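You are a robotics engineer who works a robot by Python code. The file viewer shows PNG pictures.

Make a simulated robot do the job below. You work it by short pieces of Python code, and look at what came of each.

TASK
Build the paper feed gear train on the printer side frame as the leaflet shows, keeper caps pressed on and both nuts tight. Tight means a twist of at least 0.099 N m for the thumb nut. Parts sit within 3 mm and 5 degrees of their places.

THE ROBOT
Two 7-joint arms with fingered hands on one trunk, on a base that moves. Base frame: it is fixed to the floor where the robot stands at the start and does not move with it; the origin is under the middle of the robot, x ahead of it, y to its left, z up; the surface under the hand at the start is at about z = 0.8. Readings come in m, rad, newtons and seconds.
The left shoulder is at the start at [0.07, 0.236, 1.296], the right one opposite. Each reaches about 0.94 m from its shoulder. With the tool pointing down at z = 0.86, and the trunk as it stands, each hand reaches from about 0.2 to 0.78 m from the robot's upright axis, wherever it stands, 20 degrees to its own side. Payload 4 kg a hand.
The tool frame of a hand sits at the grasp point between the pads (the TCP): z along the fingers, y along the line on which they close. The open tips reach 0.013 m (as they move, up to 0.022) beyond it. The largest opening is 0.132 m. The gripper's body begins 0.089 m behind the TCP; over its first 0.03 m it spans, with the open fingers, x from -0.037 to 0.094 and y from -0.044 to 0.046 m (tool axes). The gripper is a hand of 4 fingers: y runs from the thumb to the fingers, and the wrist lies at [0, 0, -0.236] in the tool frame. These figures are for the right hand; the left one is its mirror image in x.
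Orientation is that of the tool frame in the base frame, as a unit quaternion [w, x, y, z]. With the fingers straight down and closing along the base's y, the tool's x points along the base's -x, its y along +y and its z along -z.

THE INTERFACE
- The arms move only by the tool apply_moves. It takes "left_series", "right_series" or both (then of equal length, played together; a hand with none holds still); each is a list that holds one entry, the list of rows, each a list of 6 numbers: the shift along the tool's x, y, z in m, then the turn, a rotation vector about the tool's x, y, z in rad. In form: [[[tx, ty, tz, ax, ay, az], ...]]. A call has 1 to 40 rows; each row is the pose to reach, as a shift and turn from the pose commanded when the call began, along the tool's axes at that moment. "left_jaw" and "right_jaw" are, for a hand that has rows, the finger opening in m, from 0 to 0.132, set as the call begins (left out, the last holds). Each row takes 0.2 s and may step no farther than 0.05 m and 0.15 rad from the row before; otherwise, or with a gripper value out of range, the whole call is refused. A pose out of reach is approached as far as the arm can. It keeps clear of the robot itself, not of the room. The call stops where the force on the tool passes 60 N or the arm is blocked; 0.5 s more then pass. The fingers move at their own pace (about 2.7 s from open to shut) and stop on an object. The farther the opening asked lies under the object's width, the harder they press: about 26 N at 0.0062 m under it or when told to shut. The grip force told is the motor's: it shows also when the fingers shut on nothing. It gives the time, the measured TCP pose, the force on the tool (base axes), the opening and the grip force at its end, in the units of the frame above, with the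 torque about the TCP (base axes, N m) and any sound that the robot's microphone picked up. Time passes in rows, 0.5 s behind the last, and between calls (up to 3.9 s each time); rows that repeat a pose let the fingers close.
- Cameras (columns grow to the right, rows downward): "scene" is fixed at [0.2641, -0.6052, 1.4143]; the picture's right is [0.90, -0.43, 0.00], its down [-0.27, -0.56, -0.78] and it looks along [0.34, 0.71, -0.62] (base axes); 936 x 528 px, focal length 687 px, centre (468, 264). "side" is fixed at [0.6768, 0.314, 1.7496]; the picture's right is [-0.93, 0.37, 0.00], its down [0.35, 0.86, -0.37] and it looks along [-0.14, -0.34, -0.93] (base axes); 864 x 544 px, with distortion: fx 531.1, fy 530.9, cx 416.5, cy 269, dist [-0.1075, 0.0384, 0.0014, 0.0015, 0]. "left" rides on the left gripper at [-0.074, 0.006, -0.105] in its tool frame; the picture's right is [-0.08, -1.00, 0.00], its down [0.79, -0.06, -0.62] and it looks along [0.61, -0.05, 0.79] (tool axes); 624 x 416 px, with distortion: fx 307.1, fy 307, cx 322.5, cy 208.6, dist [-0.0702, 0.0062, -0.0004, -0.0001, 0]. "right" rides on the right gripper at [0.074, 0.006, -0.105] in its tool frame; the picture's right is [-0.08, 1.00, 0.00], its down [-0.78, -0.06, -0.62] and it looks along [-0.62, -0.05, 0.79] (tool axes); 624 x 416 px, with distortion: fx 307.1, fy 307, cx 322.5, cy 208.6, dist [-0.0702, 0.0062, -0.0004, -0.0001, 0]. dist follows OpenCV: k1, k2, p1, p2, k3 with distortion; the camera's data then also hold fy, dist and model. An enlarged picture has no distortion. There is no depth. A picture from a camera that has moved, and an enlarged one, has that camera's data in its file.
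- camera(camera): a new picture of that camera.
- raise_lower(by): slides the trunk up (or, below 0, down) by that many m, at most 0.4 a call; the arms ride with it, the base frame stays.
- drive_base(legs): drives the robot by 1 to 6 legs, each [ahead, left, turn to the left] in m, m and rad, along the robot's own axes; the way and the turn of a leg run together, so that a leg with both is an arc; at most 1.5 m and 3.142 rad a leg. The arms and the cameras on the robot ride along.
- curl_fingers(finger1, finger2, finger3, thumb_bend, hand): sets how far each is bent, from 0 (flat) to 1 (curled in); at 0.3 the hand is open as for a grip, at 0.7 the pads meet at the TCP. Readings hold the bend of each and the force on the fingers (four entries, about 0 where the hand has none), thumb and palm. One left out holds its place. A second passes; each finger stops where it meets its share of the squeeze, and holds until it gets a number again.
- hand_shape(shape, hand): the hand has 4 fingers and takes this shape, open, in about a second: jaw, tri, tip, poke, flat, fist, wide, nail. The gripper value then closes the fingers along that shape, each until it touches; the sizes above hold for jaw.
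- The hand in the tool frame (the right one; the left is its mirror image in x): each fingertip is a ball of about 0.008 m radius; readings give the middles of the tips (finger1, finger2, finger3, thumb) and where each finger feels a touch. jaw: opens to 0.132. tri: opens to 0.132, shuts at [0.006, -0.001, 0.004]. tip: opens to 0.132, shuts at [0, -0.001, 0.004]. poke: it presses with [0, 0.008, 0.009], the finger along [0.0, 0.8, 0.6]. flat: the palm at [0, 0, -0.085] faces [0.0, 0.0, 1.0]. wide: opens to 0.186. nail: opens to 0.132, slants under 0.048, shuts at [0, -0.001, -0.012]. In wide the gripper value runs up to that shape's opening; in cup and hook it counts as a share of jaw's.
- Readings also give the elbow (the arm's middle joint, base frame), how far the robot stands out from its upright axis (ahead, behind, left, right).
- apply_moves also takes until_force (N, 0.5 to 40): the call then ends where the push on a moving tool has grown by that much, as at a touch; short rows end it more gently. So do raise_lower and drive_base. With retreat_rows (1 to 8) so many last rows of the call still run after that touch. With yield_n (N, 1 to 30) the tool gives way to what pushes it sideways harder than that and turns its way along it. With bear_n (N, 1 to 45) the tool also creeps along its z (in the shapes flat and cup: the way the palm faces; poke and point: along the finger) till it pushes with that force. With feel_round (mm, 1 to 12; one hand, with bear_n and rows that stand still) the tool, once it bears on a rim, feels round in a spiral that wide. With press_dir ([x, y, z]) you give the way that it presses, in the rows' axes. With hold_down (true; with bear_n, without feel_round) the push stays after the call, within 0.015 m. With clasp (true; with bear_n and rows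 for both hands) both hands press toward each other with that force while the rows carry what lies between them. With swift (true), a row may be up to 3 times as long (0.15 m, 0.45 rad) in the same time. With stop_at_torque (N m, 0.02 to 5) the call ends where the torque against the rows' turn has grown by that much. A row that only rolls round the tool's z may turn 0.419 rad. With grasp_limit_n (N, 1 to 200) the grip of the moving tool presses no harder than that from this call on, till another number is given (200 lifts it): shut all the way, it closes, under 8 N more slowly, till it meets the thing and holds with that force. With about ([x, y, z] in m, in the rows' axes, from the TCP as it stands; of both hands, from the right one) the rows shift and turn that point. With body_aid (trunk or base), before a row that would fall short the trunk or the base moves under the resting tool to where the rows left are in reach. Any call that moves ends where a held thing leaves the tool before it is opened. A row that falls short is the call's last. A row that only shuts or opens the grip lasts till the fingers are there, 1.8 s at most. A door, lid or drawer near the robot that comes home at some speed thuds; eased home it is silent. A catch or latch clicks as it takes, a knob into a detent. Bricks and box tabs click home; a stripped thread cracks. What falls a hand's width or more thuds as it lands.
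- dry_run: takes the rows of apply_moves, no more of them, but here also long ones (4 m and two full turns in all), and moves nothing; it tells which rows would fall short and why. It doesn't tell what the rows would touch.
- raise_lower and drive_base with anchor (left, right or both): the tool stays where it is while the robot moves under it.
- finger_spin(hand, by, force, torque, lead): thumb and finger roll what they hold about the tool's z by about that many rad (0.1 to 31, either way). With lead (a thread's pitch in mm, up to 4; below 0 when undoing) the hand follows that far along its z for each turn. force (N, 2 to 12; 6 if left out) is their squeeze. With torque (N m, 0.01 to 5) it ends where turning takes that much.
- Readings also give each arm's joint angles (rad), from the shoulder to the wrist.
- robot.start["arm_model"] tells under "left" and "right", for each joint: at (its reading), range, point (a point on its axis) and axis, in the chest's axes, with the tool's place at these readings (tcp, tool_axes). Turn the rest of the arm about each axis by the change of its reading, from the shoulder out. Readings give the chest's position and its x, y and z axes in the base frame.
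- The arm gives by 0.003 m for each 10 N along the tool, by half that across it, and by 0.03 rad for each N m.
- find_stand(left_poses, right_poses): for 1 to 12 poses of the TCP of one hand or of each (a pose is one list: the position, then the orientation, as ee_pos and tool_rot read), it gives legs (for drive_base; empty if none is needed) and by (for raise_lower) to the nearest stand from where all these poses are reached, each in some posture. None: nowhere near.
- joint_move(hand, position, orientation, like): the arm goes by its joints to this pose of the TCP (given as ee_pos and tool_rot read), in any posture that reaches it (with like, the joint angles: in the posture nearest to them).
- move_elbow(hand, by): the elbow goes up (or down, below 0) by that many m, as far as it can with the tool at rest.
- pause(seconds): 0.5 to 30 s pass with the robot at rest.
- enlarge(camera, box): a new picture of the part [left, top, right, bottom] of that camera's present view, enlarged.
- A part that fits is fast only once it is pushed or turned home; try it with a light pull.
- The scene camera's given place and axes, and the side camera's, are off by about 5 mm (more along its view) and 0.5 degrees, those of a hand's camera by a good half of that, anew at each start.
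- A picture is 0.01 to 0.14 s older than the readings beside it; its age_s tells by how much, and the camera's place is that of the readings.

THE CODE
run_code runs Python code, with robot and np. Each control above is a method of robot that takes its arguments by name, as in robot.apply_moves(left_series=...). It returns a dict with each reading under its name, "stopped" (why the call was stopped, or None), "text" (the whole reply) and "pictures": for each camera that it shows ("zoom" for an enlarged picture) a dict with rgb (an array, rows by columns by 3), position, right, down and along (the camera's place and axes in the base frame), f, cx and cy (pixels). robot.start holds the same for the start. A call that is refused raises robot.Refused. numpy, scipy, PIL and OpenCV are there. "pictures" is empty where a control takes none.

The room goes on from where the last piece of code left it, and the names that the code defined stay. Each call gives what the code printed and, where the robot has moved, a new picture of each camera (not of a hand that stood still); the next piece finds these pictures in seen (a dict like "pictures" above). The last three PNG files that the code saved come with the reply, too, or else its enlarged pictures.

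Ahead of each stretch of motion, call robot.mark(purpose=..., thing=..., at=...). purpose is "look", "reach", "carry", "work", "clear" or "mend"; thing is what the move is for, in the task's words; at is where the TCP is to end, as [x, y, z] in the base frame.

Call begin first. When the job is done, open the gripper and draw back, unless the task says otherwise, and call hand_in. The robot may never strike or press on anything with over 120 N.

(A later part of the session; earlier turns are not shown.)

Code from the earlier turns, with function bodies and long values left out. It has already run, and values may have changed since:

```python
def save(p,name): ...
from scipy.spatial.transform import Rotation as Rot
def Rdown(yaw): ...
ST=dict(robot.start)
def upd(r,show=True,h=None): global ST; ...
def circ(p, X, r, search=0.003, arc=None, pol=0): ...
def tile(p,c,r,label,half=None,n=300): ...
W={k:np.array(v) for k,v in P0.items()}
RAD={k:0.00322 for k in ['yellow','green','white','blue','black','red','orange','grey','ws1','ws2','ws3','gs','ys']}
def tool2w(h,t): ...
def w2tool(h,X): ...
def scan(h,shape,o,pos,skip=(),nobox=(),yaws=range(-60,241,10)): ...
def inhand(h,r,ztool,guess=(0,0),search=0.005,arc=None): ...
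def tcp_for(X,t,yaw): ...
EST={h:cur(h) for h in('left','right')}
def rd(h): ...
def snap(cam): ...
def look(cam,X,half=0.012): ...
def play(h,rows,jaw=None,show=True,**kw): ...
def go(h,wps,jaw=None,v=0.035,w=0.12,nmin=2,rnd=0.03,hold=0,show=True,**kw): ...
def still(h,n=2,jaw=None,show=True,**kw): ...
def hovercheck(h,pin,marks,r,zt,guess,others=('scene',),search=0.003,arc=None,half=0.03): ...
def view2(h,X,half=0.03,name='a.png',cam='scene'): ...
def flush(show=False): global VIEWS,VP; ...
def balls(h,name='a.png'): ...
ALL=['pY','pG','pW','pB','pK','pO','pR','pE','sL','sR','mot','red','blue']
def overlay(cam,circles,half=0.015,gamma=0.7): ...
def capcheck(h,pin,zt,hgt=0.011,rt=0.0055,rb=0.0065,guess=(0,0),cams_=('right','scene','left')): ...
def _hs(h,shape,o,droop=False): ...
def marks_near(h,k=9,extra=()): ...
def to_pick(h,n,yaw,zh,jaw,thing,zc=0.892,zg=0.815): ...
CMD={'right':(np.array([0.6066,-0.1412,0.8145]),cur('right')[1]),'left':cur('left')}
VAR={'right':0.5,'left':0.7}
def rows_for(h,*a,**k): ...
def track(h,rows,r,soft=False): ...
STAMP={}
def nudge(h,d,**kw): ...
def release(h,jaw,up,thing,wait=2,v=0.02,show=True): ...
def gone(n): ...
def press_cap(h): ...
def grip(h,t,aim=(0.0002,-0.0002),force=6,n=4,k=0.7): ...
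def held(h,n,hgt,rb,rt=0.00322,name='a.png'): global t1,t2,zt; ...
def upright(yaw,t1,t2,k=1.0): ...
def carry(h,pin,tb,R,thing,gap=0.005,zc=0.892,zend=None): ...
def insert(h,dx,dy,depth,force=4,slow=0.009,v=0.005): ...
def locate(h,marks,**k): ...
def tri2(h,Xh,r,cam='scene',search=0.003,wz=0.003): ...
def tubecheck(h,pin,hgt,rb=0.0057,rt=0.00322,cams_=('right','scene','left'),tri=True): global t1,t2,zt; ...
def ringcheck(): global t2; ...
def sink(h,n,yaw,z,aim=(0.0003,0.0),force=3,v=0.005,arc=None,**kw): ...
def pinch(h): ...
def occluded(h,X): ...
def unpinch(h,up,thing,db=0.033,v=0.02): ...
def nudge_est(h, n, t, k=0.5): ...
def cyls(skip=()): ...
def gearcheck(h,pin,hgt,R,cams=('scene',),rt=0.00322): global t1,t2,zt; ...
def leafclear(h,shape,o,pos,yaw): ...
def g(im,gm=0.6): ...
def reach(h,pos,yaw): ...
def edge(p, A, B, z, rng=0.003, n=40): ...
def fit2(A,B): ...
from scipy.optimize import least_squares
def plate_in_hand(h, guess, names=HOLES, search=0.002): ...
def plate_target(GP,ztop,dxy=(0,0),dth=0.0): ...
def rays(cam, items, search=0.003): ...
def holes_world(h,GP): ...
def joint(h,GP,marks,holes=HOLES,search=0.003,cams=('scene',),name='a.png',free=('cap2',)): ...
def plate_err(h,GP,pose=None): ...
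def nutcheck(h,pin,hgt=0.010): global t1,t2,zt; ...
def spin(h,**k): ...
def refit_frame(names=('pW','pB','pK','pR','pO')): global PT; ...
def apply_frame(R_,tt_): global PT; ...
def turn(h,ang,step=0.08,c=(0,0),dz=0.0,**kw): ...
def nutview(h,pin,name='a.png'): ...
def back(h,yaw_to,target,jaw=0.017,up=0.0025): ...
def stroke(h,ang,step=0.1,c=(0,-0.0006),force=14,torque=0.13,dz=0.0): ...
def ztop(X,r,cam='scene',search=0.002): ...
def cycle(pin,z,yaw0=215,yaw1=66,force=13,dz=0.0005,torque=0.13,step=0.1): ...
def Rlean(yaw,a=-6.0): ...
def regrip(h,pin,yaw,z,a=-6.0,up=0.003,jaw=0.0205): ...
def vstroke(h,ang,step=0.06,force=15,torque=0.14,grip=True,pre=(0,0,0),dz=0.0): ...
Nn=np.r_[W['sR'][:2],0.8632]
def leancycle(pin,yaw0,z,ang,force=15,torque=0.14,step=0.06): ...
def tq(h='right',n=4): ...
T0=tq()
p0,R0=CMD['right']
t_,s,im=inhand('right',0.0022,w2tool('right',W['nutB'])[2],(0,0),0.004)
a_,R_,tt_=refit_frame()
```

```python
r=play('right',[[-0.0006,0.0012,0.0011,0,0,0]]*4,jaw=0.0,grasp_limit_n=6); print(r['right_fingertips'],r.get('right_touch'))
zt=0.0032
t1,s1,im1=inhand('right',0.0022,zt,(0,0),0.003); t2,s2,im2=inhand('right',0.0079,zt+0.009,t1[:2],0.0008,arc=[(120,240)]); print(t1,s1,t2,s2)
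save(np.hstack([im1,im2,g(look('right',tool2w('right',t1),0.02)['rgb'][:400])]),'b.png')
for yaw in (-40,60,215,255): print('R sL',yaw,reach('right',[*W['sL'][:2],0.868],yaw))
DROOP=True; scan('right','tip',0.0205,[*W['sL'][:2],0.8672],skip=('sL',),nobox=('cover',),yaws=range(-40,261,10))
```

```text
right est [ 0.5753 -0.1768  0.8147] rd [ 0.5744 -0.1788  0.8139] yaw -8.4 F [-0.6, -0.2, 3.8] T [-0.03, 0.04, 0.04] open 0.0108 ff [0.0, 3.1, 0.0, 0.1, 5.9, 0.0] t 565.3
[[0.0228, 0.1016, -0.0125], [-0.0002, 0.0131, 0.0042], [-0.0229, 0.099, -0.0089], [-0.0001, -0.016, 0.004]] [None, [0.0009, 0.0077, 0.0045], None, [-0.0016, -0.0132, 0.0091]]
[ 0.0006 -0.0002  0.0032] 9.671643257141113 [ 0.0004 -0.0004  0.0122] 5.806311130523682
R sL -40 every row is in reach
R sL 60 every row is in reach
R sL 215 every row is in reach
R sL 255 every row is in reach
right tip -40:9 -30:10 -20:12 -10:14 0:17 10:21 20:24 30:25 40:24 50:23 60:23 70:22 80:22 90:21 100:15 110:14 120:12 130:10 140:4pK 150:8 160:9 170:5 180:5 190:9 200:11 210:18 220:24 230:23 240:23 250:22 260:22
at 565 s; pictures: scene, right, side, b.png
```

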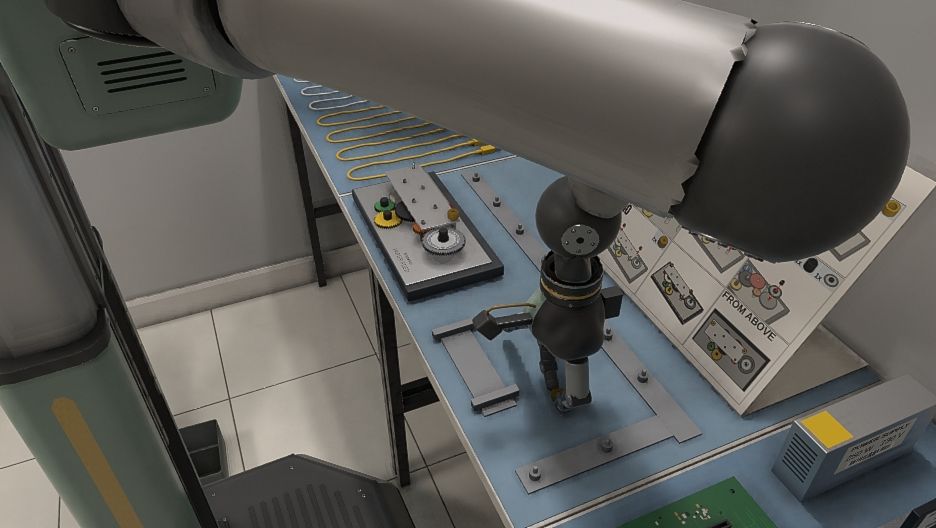

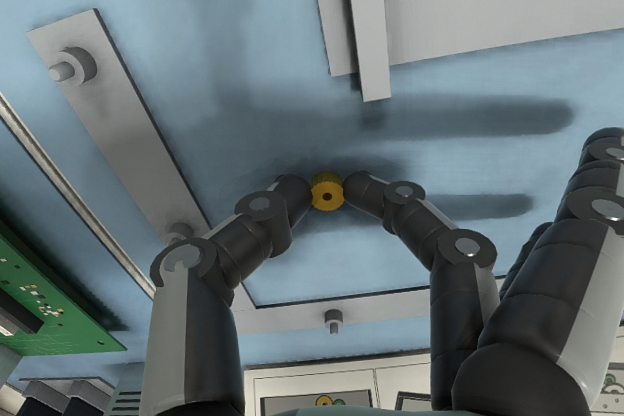

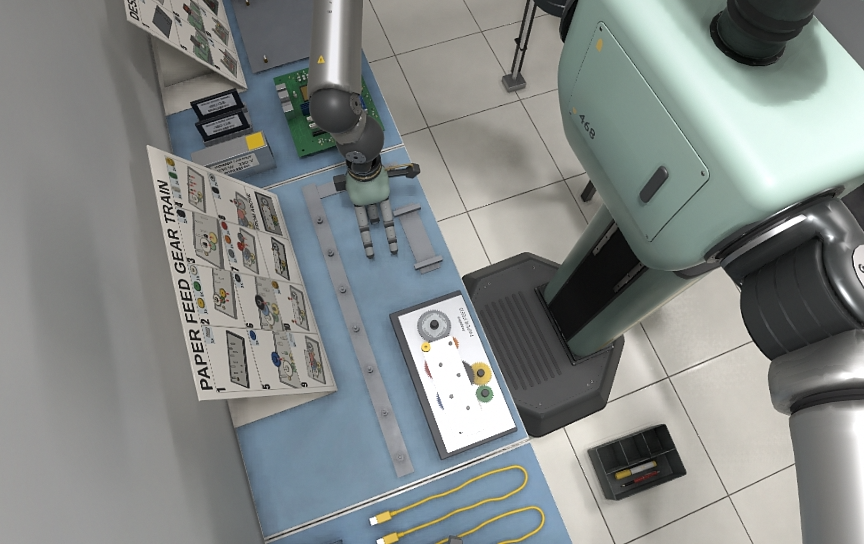

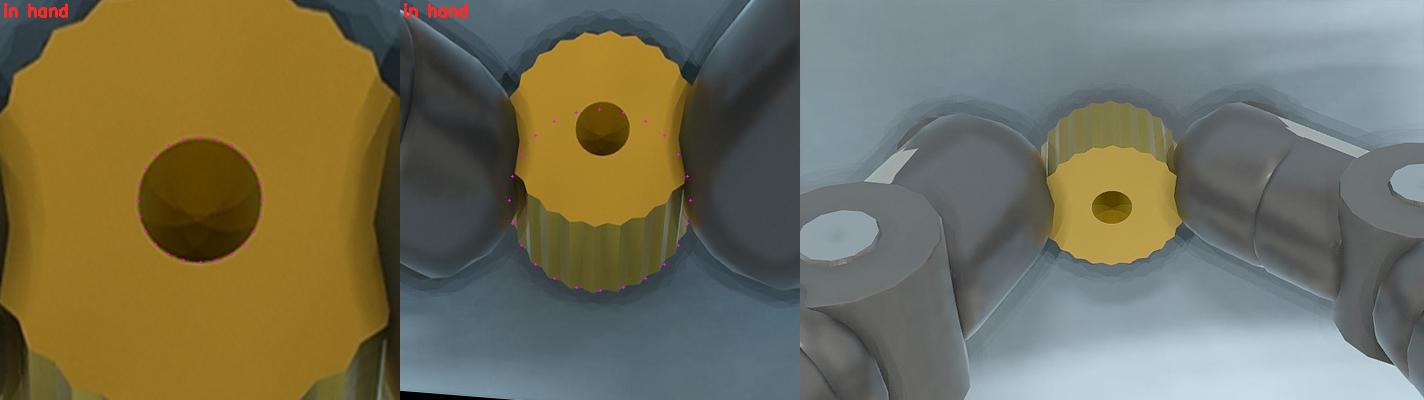

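```python
t2=t1+[0,0,0.012]; gone('nutB')
carry('right','sL',t2,100,'thumb nut',gap=0.004,zc=0.897,zend=0.869)
print(ST['right_fingertips'],ST['right_touch'])
locate('left',['pW','pB','pK','pR','pO','mot','qR','qB','qW','nutA'])
for k in ('qW','qR'):
    if k not in ALL: ALL.append(k)
nutcheck('right','sL',0.009)
```

```text
right est [0.5858 0.2811 0.8814] rd [0.5869 0.2793 0.88  ] yaw 99.8 F [-0.3, 0.3, -0.4] T [0.0, 0.03, -0.01] open 0.0111 ff [0.0, 4.8, 0.1, 0.0, 4.8, 0.0] t 570.4
[[0.0233, 0.0843, 0.0016], [-0.0002, 0.0131, 0.0042], [-0.0231, 0.0774, 0.0032], [-0.0004, -0.0151, 0.0032]] [None, [0.0015, 0.0063, 0.0045], None, [-0.001, -0.0081, 0.0042]]
 locate ['pK', 'mot', 'nutA'] pos [0.6904 0.4398 0.9595] seen-aim mm [ 0.6 -0.1  0.1] rot [1.  2.4 0.9] gain 0.31
 locate ['pW', 'qW'] pos [0.5825 0.2822 0.887 ] seen-aim mm [-3.3  1.   5.5] rot [-11.1  -7.1 -32.4] gain 0.76
scene triangulated z 0.0035 was 0.0032 score 3.8 -> top-pin [-3.48  1.79 21.2 ]
left triangulated z 0.0043 was 0.0032 score 3.9 -> top-pin [-3.21  2.14 20.47]
top [ 0.     -0.0002  0.0032] 9.4 bottom [-0.0001 -0.0004  0.0122] 6.2 top-pin [-3.47  1.56 21.55] bottom-pin [-3.2   1.62 12.55] aim-seen [ 0.81 -0.25 -1.35]
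at 570 s; pictures: scene, right, side, a.png
```

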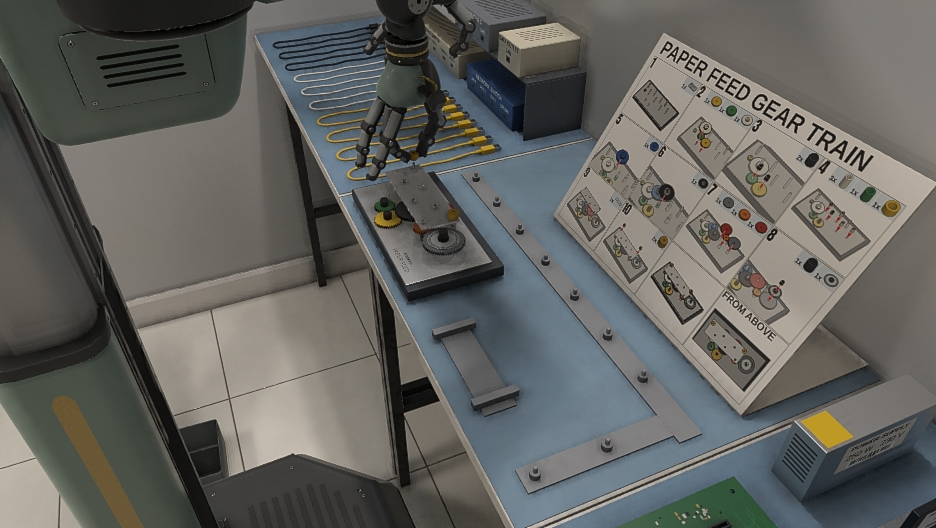

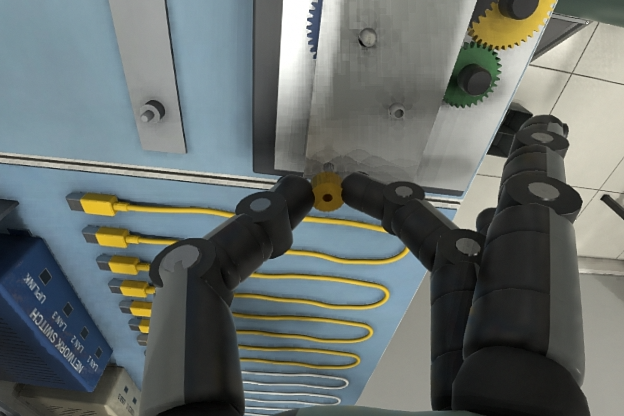

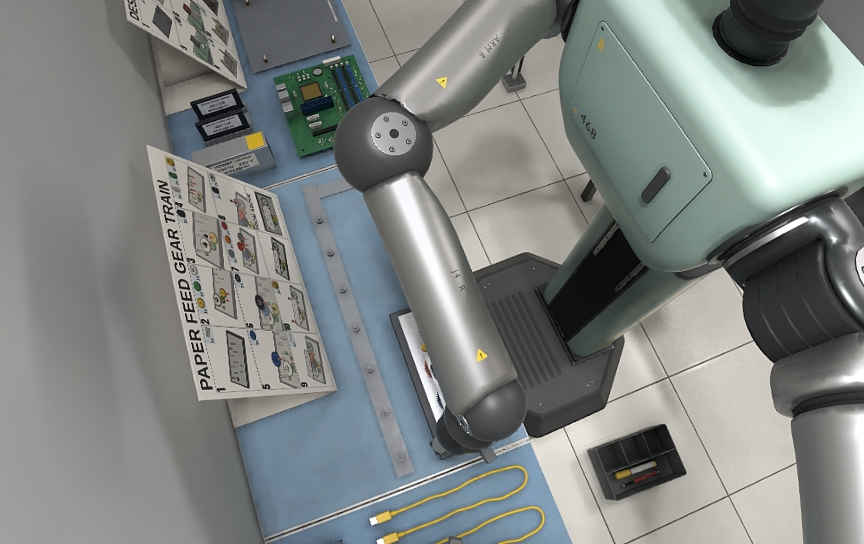

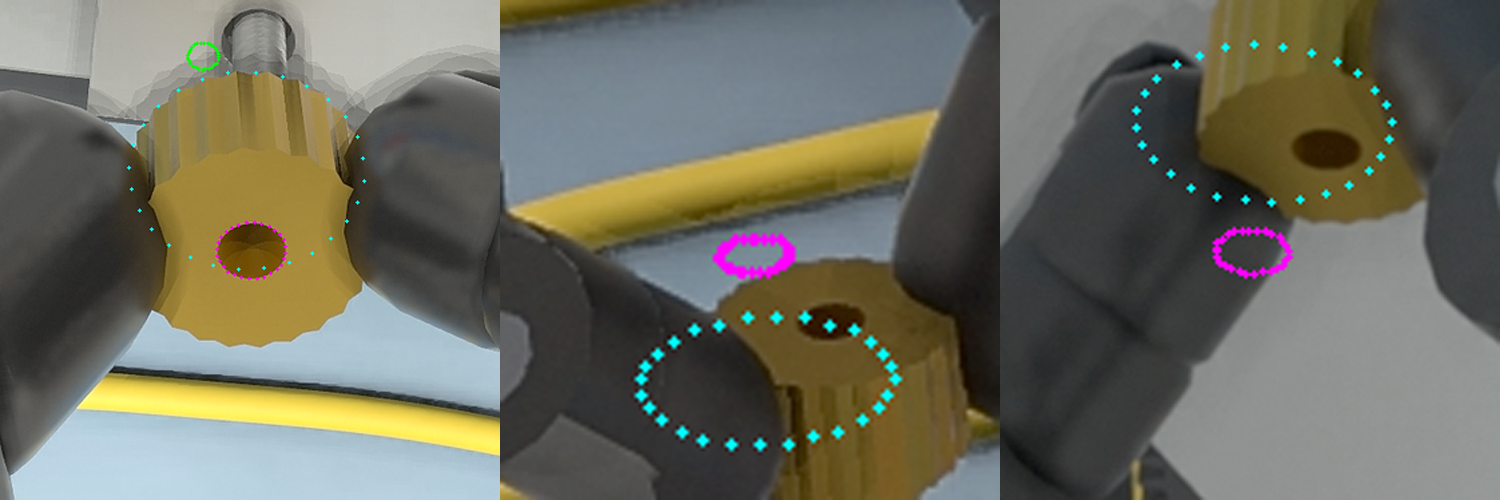

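```python
CMD['right']=(np.array([0.5858,0.2811,0.8814]),Rdown(np.radians(100))); EST['right']=(CMD['right'][0]+[0.001,-0.001,-0.001],CMD['right'][1]); VAR['right']=2.0; STAMP['right']=None
def tri(items):
    A=np.zeros((3,3)); b=np.zeros(3)
    for o,d in items: Pm=np.eye(3)-np.outer(d,d); A+=Pm; b+=Pm@o
    X=np.linalg.solve(A,b); return X,[round(float(np.linalg.norm((X-o)-d*((X-o)@d))*1000),2) for o,d in items]
def fit_hand(h,marks,search=0.004,name='b.png',extra=None):
    p0,R0=EST[h]; L,T=rays(h,[(k,W[k],RAD[k]) for k in marks],search)
    Lt=[(k,R0.T@(o-p0),R0.T@d,s) for k,o,d,s,c in L if s>4]; Rr=rd(h)[1]; pr=rd(h)[0]
    def res(x):
        R=Rot.from_rotvec(x[3:6]).as_matrix()@R0; p=p0+x[:3]; out=[]
        for k,o,d,s in Lt:
            v=W[k]-(p+R@o); dd=R@d; out+=list((v-dd*(v@dd))*1000/(1+3*np.linalg.norm(v)))
        return np.array(out+list(Rot.from_matrix(R@Rr.T).as_rotvec()*25)+list((p-pr)*60))
    s=least_squares(res,np.zeros(6),loss='soft_l1',f_scale=0.2,x_scale=0.001); x=s.x
    EST[h]=(p0+x[:3],Rot.from_rotvec(x[3:6]).as_matrix()@R0)
    print('fit',EST[h][0],'seen-aim',np.round((EST[h][0]-CMD[h][0])*1000,2),'rot',np.round(Rot.from_matrix(EST[h][1]@CMD[h][1].T).as_rotvec()*1000,1),'res',{a[0]:round(float(np.linalg.norm(s.fun[3*i:3*i+3])),2) for i,a in enumerate(Lt)})
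    if name and T: save(np.hstack(T),name)
fit_hand('right',['pW','pB','cap3','cap1','qW'],0.003); fit_hand('right',['pW','pB','cap3','cap1','qW'],0.0012)
t1,s1,_=inhand('right',0.0022,zt,(0,0),0.003); Xn=tool2w('right',t1)
its=[]
for c_ in ('scene','left','right'):
    o_,_=rays(c_,[('n',Xn,0.0022)],0.003); its.append((o_[0][1],o_[0][2])); print(c_,round(o_[0][3],1))
X,e_=tri(its[:2]); print('scene+left',(X-W['sL'])*1000,e_); X3,e_=tri(its); print('all',(X3-W['sL'])*1000,e_,'in tool',w2tool('right',X3))
cs=[(X3,0.0022),(W['sL'],0.0011),(X3-[0,0,0.009],0.0079)]
save(np.hstack([overlay(c,cs,half=0.022) for c in ('right','scene','left')]),'a.png')
```

```text
fit [0.5864 0.2806 0.8806] seen-aim [ 0.63 -0.46 -0.84] rot [ 9.6 -5.8 -5.8] res {'pW': 0.3, 'pB': 1.28, 'cap3': 0.04, 'cap1': 0.09, 'qW': 0.04}
fit [0.5865 0.2807 0.8805] seen-aim [ 0.69 -0.39 -0.85] rot [ 8.8 -5.5 -6. ] res {'pW': 0.26, 'pB': 0.56, 'cap3': 0.06, 'qW': 0.05}
scene 6.2
left 6.3
right 9.1
scene+left [ 1.2956  1.51   15.702 ] [0.08, 0.08]
all [ 0.8391  0.6715 15.4436] [0.71, 0.36, 0.65] in tool [-0.0004 -0.0006  0.0029]
at 570 s; pictures: b.png, a.png
```

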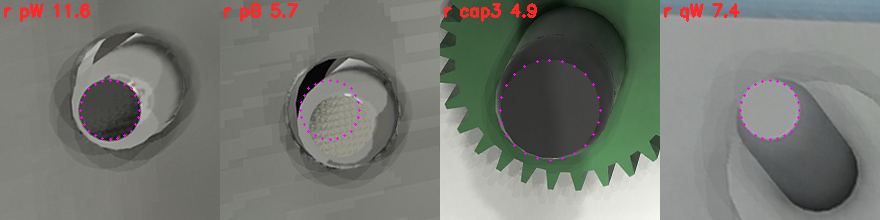

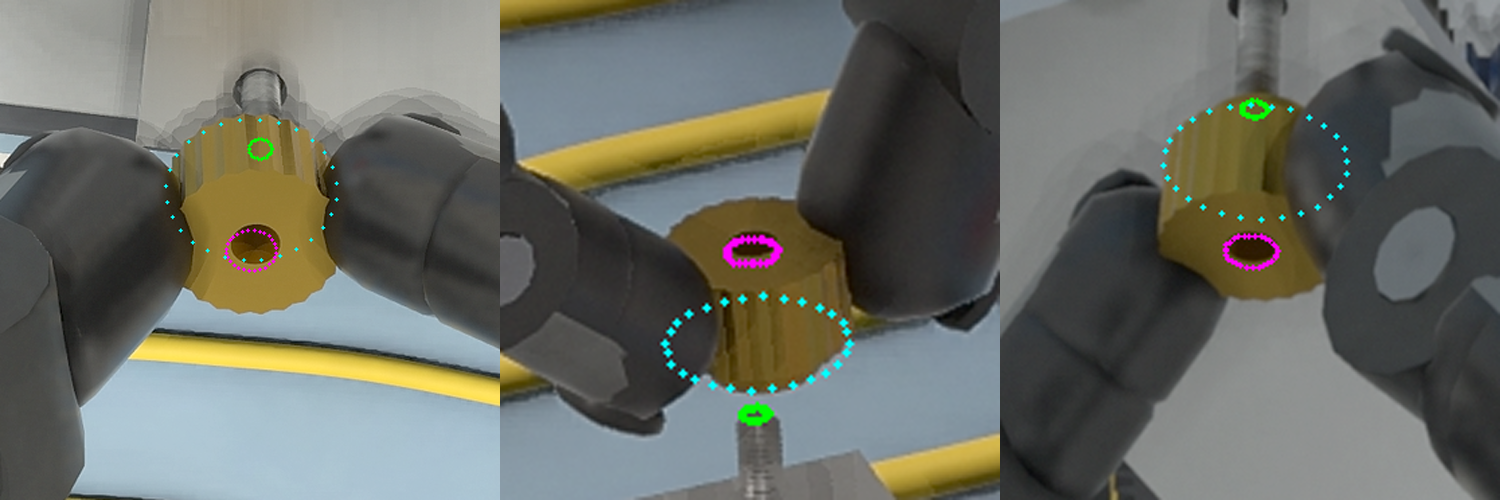

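```python
RAD['nutA']=0.0022
fit_hand('left',['pW','pB','pK','pR','pO','nutA','qW','qR','qB','qG','mot','cap3'],0.002,name='c.png')
fit_hand('right',['pW','cap3','cap1','qW'],0.0012,name=None)
Hs=np.r_[W['sL'][:2],0.8513]; T=[]
for c_ in ('scene','left','right'):
    snap(c_); p=look(c_,Hs,0.012)
    o=np.array(p['position']); az=np.degrees(np.arctan2(*(o-Hs)[1::-1]))
    c,s=circ(p,Hs,0.0027,0.002,arc=[(az-80,az+80)]); T.append(tile(p,c,0.0027,c_,n=400)); print(c_,'hole-stud',np.round((c-Hs)*1000,2),round(s,1))
p=look('scene',W['sL'],0.012); c,s=circ(p,W['sL'],0.0011,0.001); T.append(tile(p,c,0.0011,'tip',n=400)); print('scene tip',(c-W['sL'])*1000,s)
t1,s1,_=inhand('right',0.0022,zt,(0,0),0.003); Xn=tool2w('right',t1); print('right alone',(Xn-W['sL'])*1000)
its=[]
for c_ in ('scene','left','right'):
    o_,_=rays(c_,[('n',Xn,0.0022)],0.003); its.append((o_[0][1],o_[0][2]))
X,e_=tri(its[:2]); print('scene+left',(X-W['sL'])*1000,e_); X3,e_=tri(its); print('all',(X3-W['sL'])*1000,e_,'in tool',w2tool('right',X3))
save(np.hstack(T),'a.png')
```

```text
fit [0.6905 0.4399 0.9602] seen-aim [0.54 0.04 0.77] rot [-0.1 -1.4 -0.6] res {'pK': 0.55, 'nutA': 0.21, 'qW': 0.11, 'qR': 0.25, 'qB': 0.04, 'qG': 0.04, 'mot': 0.08, 'cap3': 0.13}
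fit [0.587  0.2809 0.8809] seen-aim [ 1.2  -0.24 -0.51] rot [ 5.2  0.4 -3.2] res {'pW': 0.03, 'cap3': 0.02, 'qW': 0.0}
scene hole-stud [1.03 0.93 0.  ] 5.4
left hole-stud [0.03 0.27 0.  ] 7.6
right hole-stud [0.23 0.47 0.  ] 8.8
scene tip [ 0.23 -0.23  0.  ] 7.528048992156982
right alone [ 1.0149  0.3589 15.4578]
scene+left [ 1.1655  1.1842 15.8609] [0.07, 0.07]
all [ 1.0085  0.6989 15.6796] [0.43, 0.16, 0.41] in tool [-0.0003 -0.0002  0.003 ]
at 570 s; pictures: a.png
```

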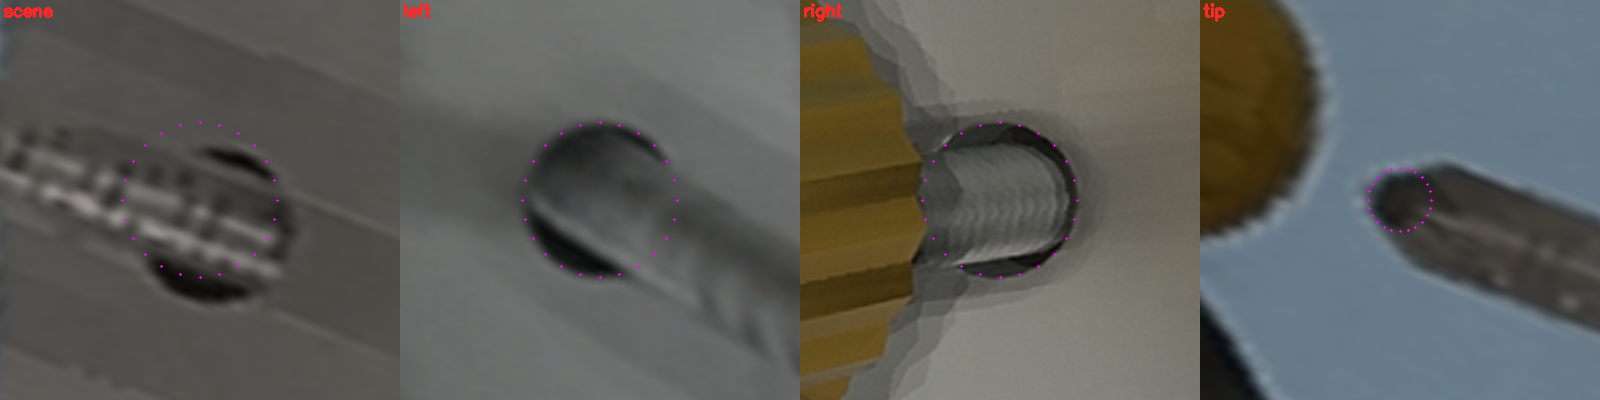

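```python
W['sL'][0]+=0.00015
EST['right']=(X3-EST['right'][1]@np.array([0.0,-0.0002,0.003]),EST['right'][1]); CMD['right']=(CMD['right'][0]+0.7*(EST['right'][0]-CMD['right'][0]),CMD['right'][1]); VAR['right']=0.5
tg=W['sL']+[0,0,0.0035]-CMD['right'][1]@np.array([0,-0.0003,0.003]); d=tg-CMD['right'][0]; print(d)
r=nudge('right',[(d[0],d[1],-0.0015),tuple(d)],v=0.0012,rnd=0,until_force=2.8); print(r['stopped'],r.get('right_touch'))
def nut3(pin,z,name='a.png'):
    fit_hand('right',[m for m in ['pW','cap3','cap1','qW','qR','nutA','pK'] if not occluded('right',W[m])],0.002,name=None)
    Xn=np.r_[W[pin][:2],z]; zt_=w2tool('right',Xn)[2]; t1,s1,_=inhand('right',0.0022,zt_,(0,0),0.003)
    snap('scene'); snap('left')
    print('nut in tool',t1,round(s1,1),'scene z',ztop(Xn,0.0022),'left z',ztop(Xn,0.0022,'left'))
    cs=[(Xn,0.0022),(Xn-[0,0,0.009],0.0079)]
    save(np.hstack([overlay(c,cs,half=0.022) for c in ('right','scene','left')]),name); return t1
t1=nut3('sL',CMD['right'][0][2]-0.003)
```

```text
[-0.0006 -0.0007 -0.0123]
right est [0.586  0.2805 0.8687] rd [0.5854 0.2791 0.8698] yaw 99.8 F [0.5, -1.4, 0.7] T [-0.01, -0.01, 0.02] open 0.0114 ff [0.0, 4.9, 0.0, 0.0, 5.5, 0.0] t 573.2
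None [None, [0.001, 0.0071, 0.0057], None, [-0.0011, -0.0079, 0.0024]]
fit [0.5859 0.2804 0.8695] seen-aim [-0.07 -0.06  0.76] rot [ 7.  -1.2 -5. ] res {'pW': 0.05, 'cap3': 0.05, 'cap1': 0.06, 'qW': 0.03}
nut in tool [-0.0001 -0.0004  0.0038] 9.9 scene z (np.float64(0.86595), 0.02, 6.4) left z (np.float64(0.86645), 0.06, 7.1)
at 573 s; pictures: scene, right, side, a.png
```

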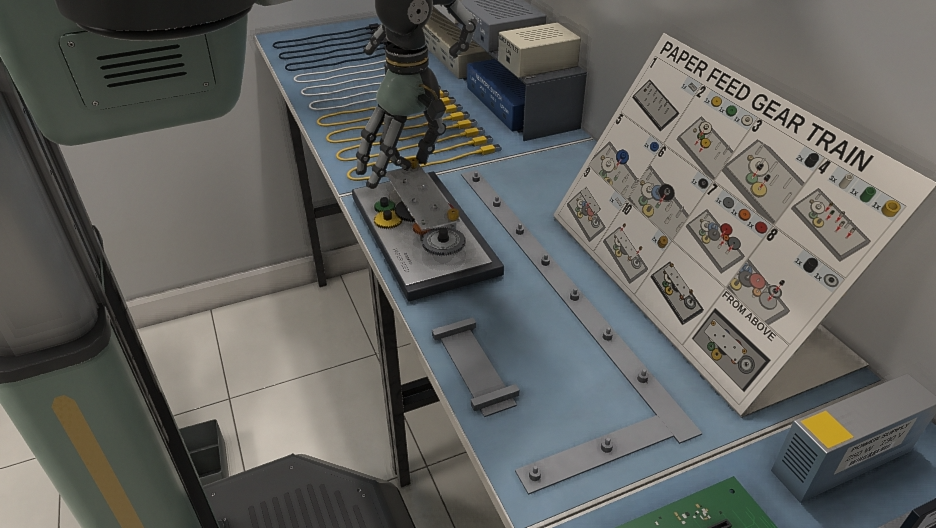

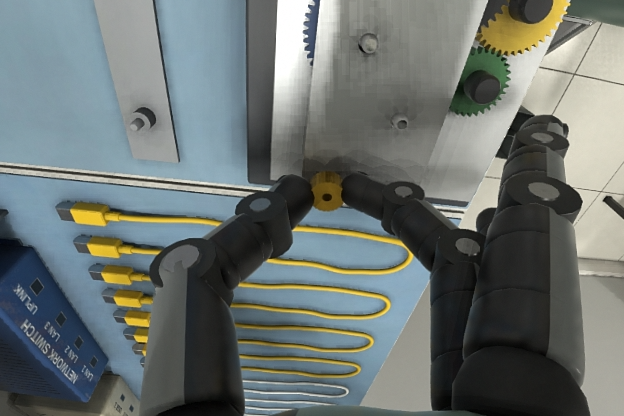

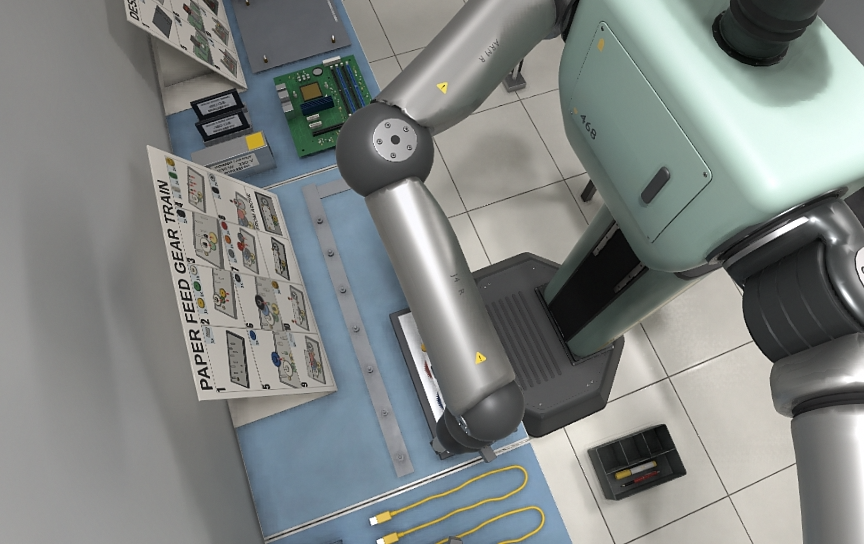

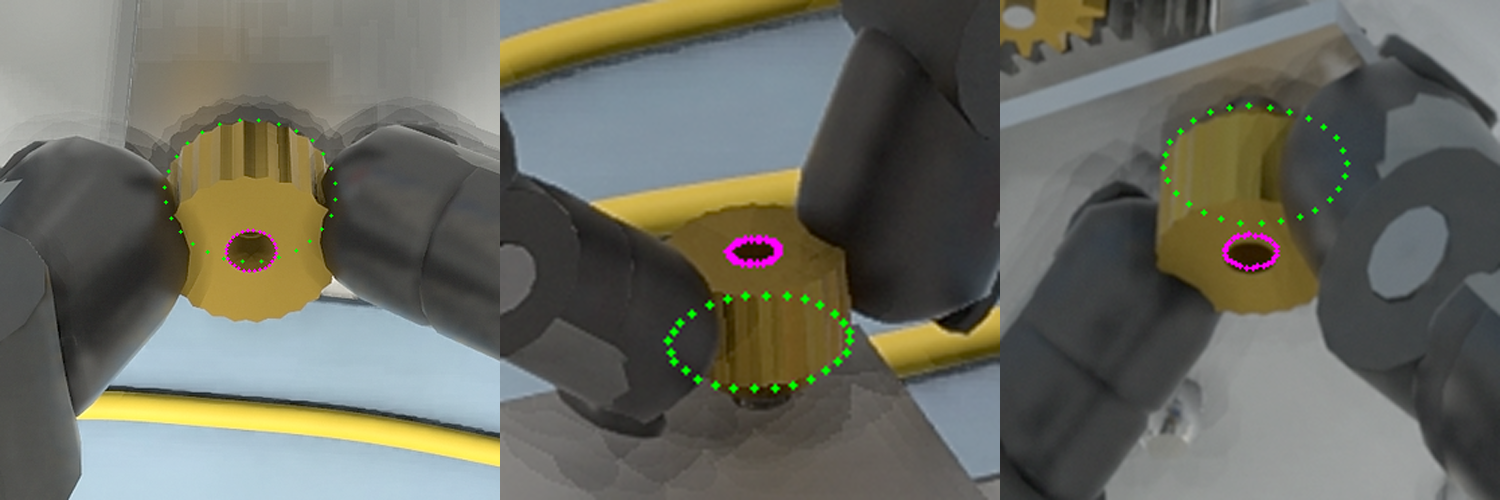

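```python
robot.mark(purpose='work',thing='thumb nut',at=[float(W['sL'][0]),float(W['sL'][1]),0.866])
print(robot.dry_run(right_series=[[[0,0,0,0,0,float(a)] for a in (0.6,1.2,1.8,2.44,1.8,1.2,0.6,0,-0.6,-1.2,-1.8,-2.3,-2.65)]])['text'][:300])
r=turn('right',2.44,0.14,c=(0.0,-0.0004),dz=0.0012,stop_at_torque=0.1); print(r['stopped'])
t1=nut3('sL',0.8655)
```

```text
every row is in reach
right fingertips at the last pose, as now bent (base frame): [[0.673, 0.275, 0.867], [0.598, 0.275, 0.864], [0.653, 0.233, 0.866], [0.572, 0.284, 0.866]]
right est [0.5867 0.2809 0.8675] rd [0.5866 0.2809 0.868 ] yaw -40.1 F [0.3, 1.3, 1.2] T [0.03, -0.01, -0.02] open 0.0113 ff [0.0, 5.8, 0.0, 0.0, 5.3, 0.0] t 577.1
  tips [-0.0002, 0.0131, 0.0042] [-0.0004, -0.0151, 0.0032] touch [None, [-0.0002, 0.007, 0.0045], None, [0.0001, -0.0076, 0.0028]]
None
fit [0.5867 0.2806 0.8689] seen-aim [-0.01 -0.27  1.33] rot [-1.1 -2.5 -2.5] res {'pW': 0.02, 'cap3': 0.05, 'cap1': 0.05, 'qR': 0.03, 'pK': 0.03}
nut in tool [ 0.0001 -0.0002  0.0034] 10.5 scene z (np.float64(0.8665), 1.62, 4.5) left z (np.float64(0.86512), 2.3, 3.9)
at 577 s; pictures: scene, right, side, a.png
```

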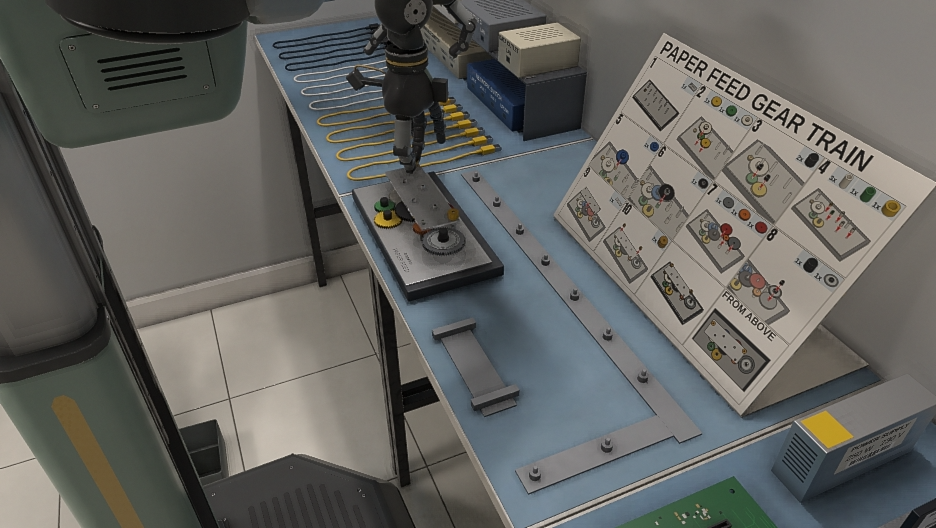

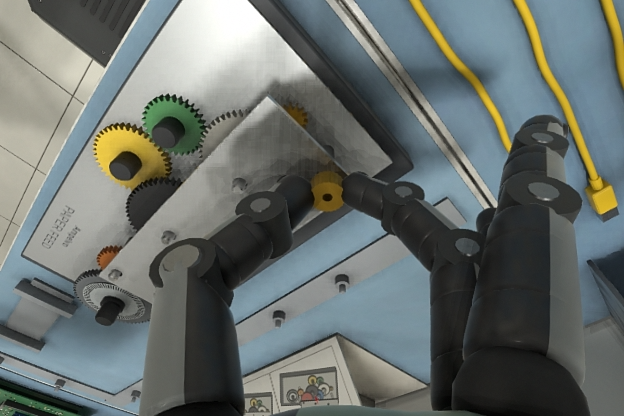

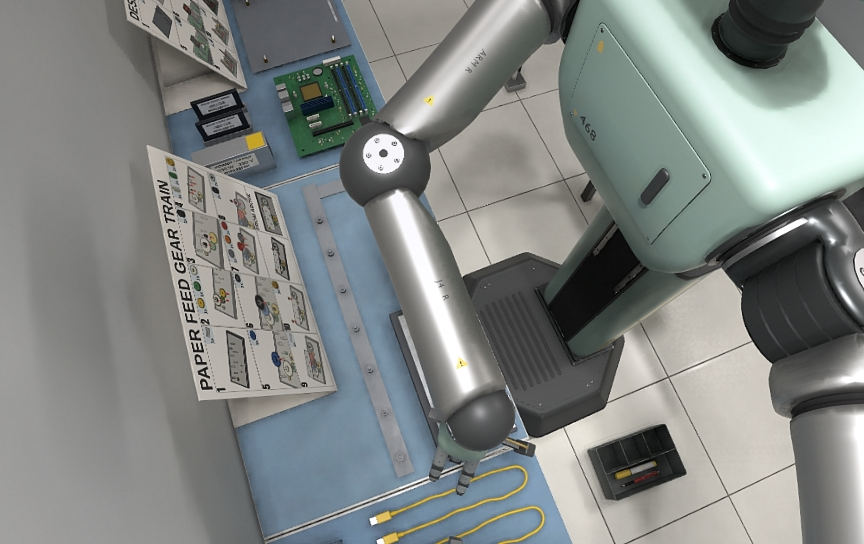

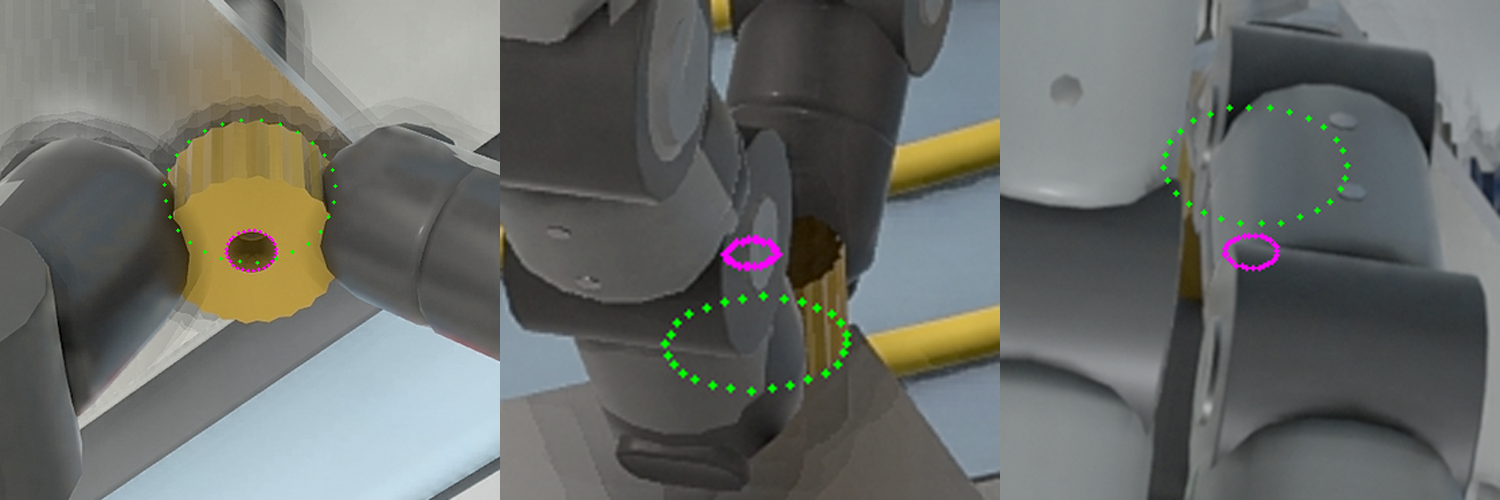

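```python
import inspect
robot.mark(purpose="work",thing="thumb nut",at=[0.5865,0.2807,0.867])
tg=lambda z,yaw: tcp_for(np.r_[W['sL'][:2],z],[0,-0.0006,0],yaw)
r=back('right',250,tg(0.8675,250),jaw=0.0205)
r=stroke('right',5.06,0.16,force=8,dz=0.0004)
print(r['stopped'])
t1=nut3('sL',0.865)
```

```text
right est [0.5869 0.2803 0.8675] rd [0.5864 0.2797 0.867 ] yaw -110.1 F [-0.2, -0.9, 0.8] T [-0.02, -0.02, -0.02] open 0.0197 ff [0.0, 0.1, 0.0, 0.1, 0.0, 0.1] t 582.3
right est [0.5867 0.281  0.8671] rd [0.5864 0.2813 0.8665] yaw -40.6 F [0.1, -0.2, 0.3] T [0.0, -0.04, 0.02] open 0.0104 ff [0.1, 6.7, 0.1, 0.1, 7.2, 0.1] t 590.0
  tips [0.0006, 0.0116, 0.0049] [-0.0007, -0.0152, 0.0036] touch [None, [-0.0001, 0.007, 0.0048], None, [0.0004, -0.0077, 0.003]]
None
fit [0.5867 0.281  0.8679] seen-aim [-0.01  0.03  0.8 ] rot [-1.1 -7.  -8.3] res {'pW': 0.04, 'cap3': 0.01, 'cap1': 0.03, 'qR': 0.03, 'pK': 0.0}
nut in tool [-0.0002 -0.0005  0.0029] 10.2 scene z (np.float64(0.86548), 1.4, 4.4) left z (np.float64(0.86533), 2.4, 4.2)
at 590 s; pictures: scene, side, a.png
```

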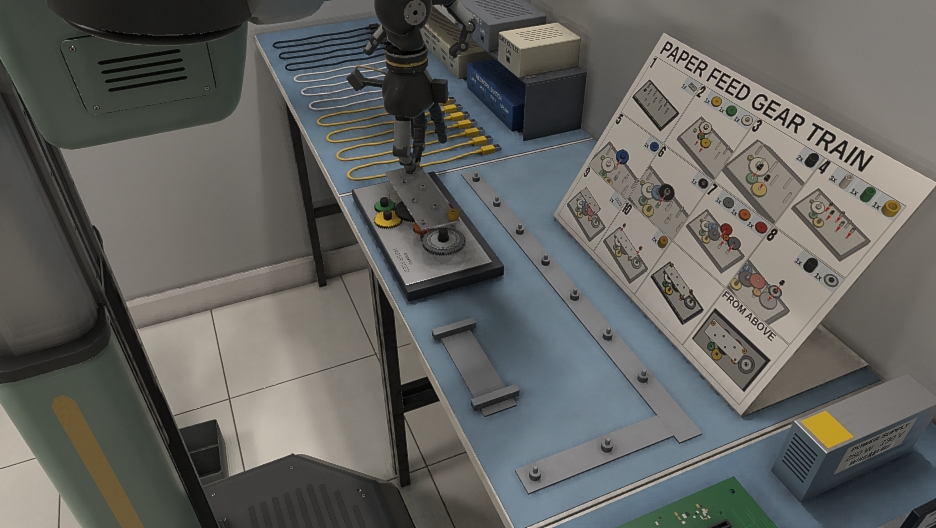

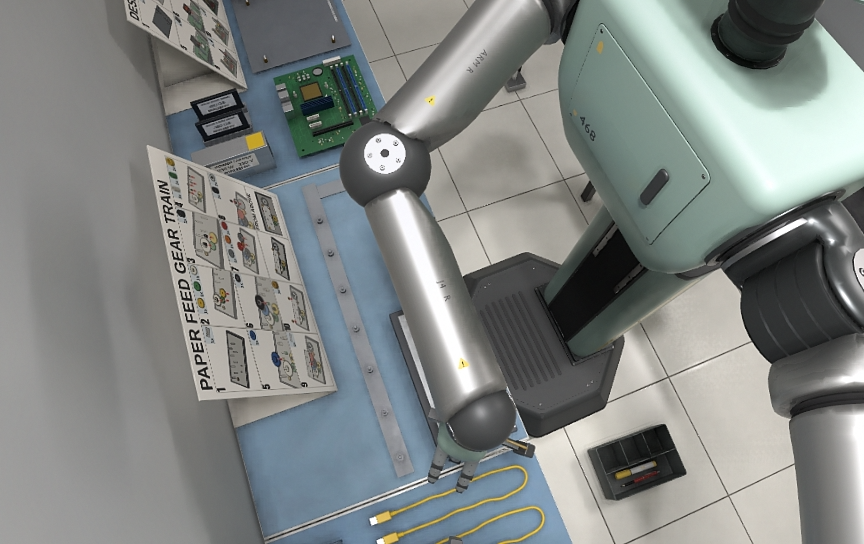

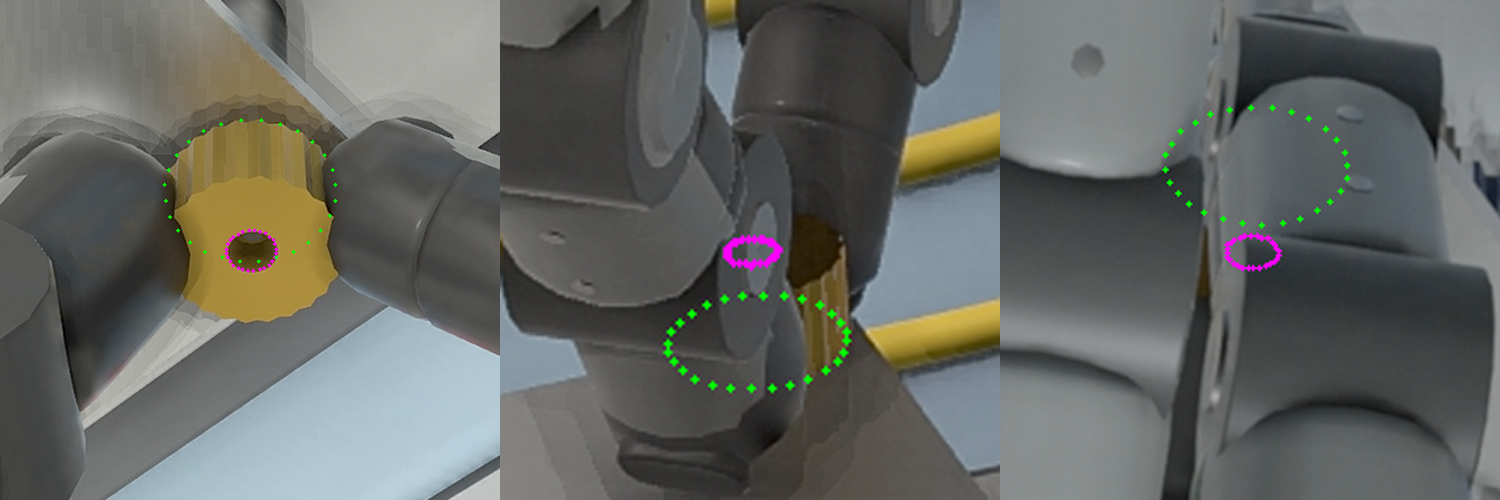

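```python
for z in (0.8672,0.8670):
    r=back('right',250,tg(z,250),jaw=0.0205)
    r=stroke('right',5.06,0.16,force=8,dz=0.0003)
    print(r['stopped'])
    if r['stopped']: break
t1=nut3('sL',0.8638)
```

```text
right est [0.5869 0.2803 0.8672] rd [0.587  0.2791 0.867 ] yaw -110.2 F [0.5, -0.2, 0.3] T [-0.02, -0.01, 0.01] open 0.0209 ff [0.0, 0.0, 0.0, 0.0, 0.0, 0.1] t 595.0
right est [0.5867 0.281  0.8669] rd [0.5863 0.2804 0.8661] yaw -40.5 F [-1.5, -1.2, -0.6] T [0.0, 0.03, 0.03] open 0.0132 ff [0.0, 5.9, 0.0, 0.0, 7.5, 0.0] t 602.7
  tips [-0.0002, 0.0115, 0.0051] [0.0003, -0.0158, 0.0026] touch [None, [0.0004, 0.0069, 0.005], None, [0.0005, -0.0085, 0.0027]]
None
right est [0.5869 0.2803 0.867 ] rd [0.587  0.2788 0.8655] yaw -110.2 F [0.9, 0.2, -0.3] T [0.0, 0.01, 0.01] open 0.0216 ff [0.0, 0.0, 0.1, 0.0, 0.0, 0.0] t 607.6
right est [0.5867 0.281  0.8667] rd [0.5867 0.2799 0.866 ] yaw -40.0 F [1.1, 1.2, 0.7] T [-0.02, -0.02, 0.01] open 0.0118 ff [0.1, 7.2, 0.0, 0.0, 6.1, 0.0] t 615.3
  tips [0.0002, 0.0122, 0.0056] [0.0003, -0.0149, 0.0033] touch [None, [-0.0003, 0.0072, 0.0046], None, [0.0002, -0.0078, 0.0031]]
None
fit [0.5869 0.2806 0.8671] seen-aim [ 0.19 -0.38  0.4 ] rot [-0.9 -2.3 -1.7] res {'pW': 0.02, 'cap3': 0.02, 'cap1': 0.03, 'qR': 0.03, 'pK': 0.05}
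nut in tool [ 0.0003 -0.0004  0.0033] 10.7 scene z (np.float64(0.86386), 1.66, 4.6) left z (np.float64(0.86478), 1.18, 4.0)
at 615 s; pictures: scene, side, a.png
```

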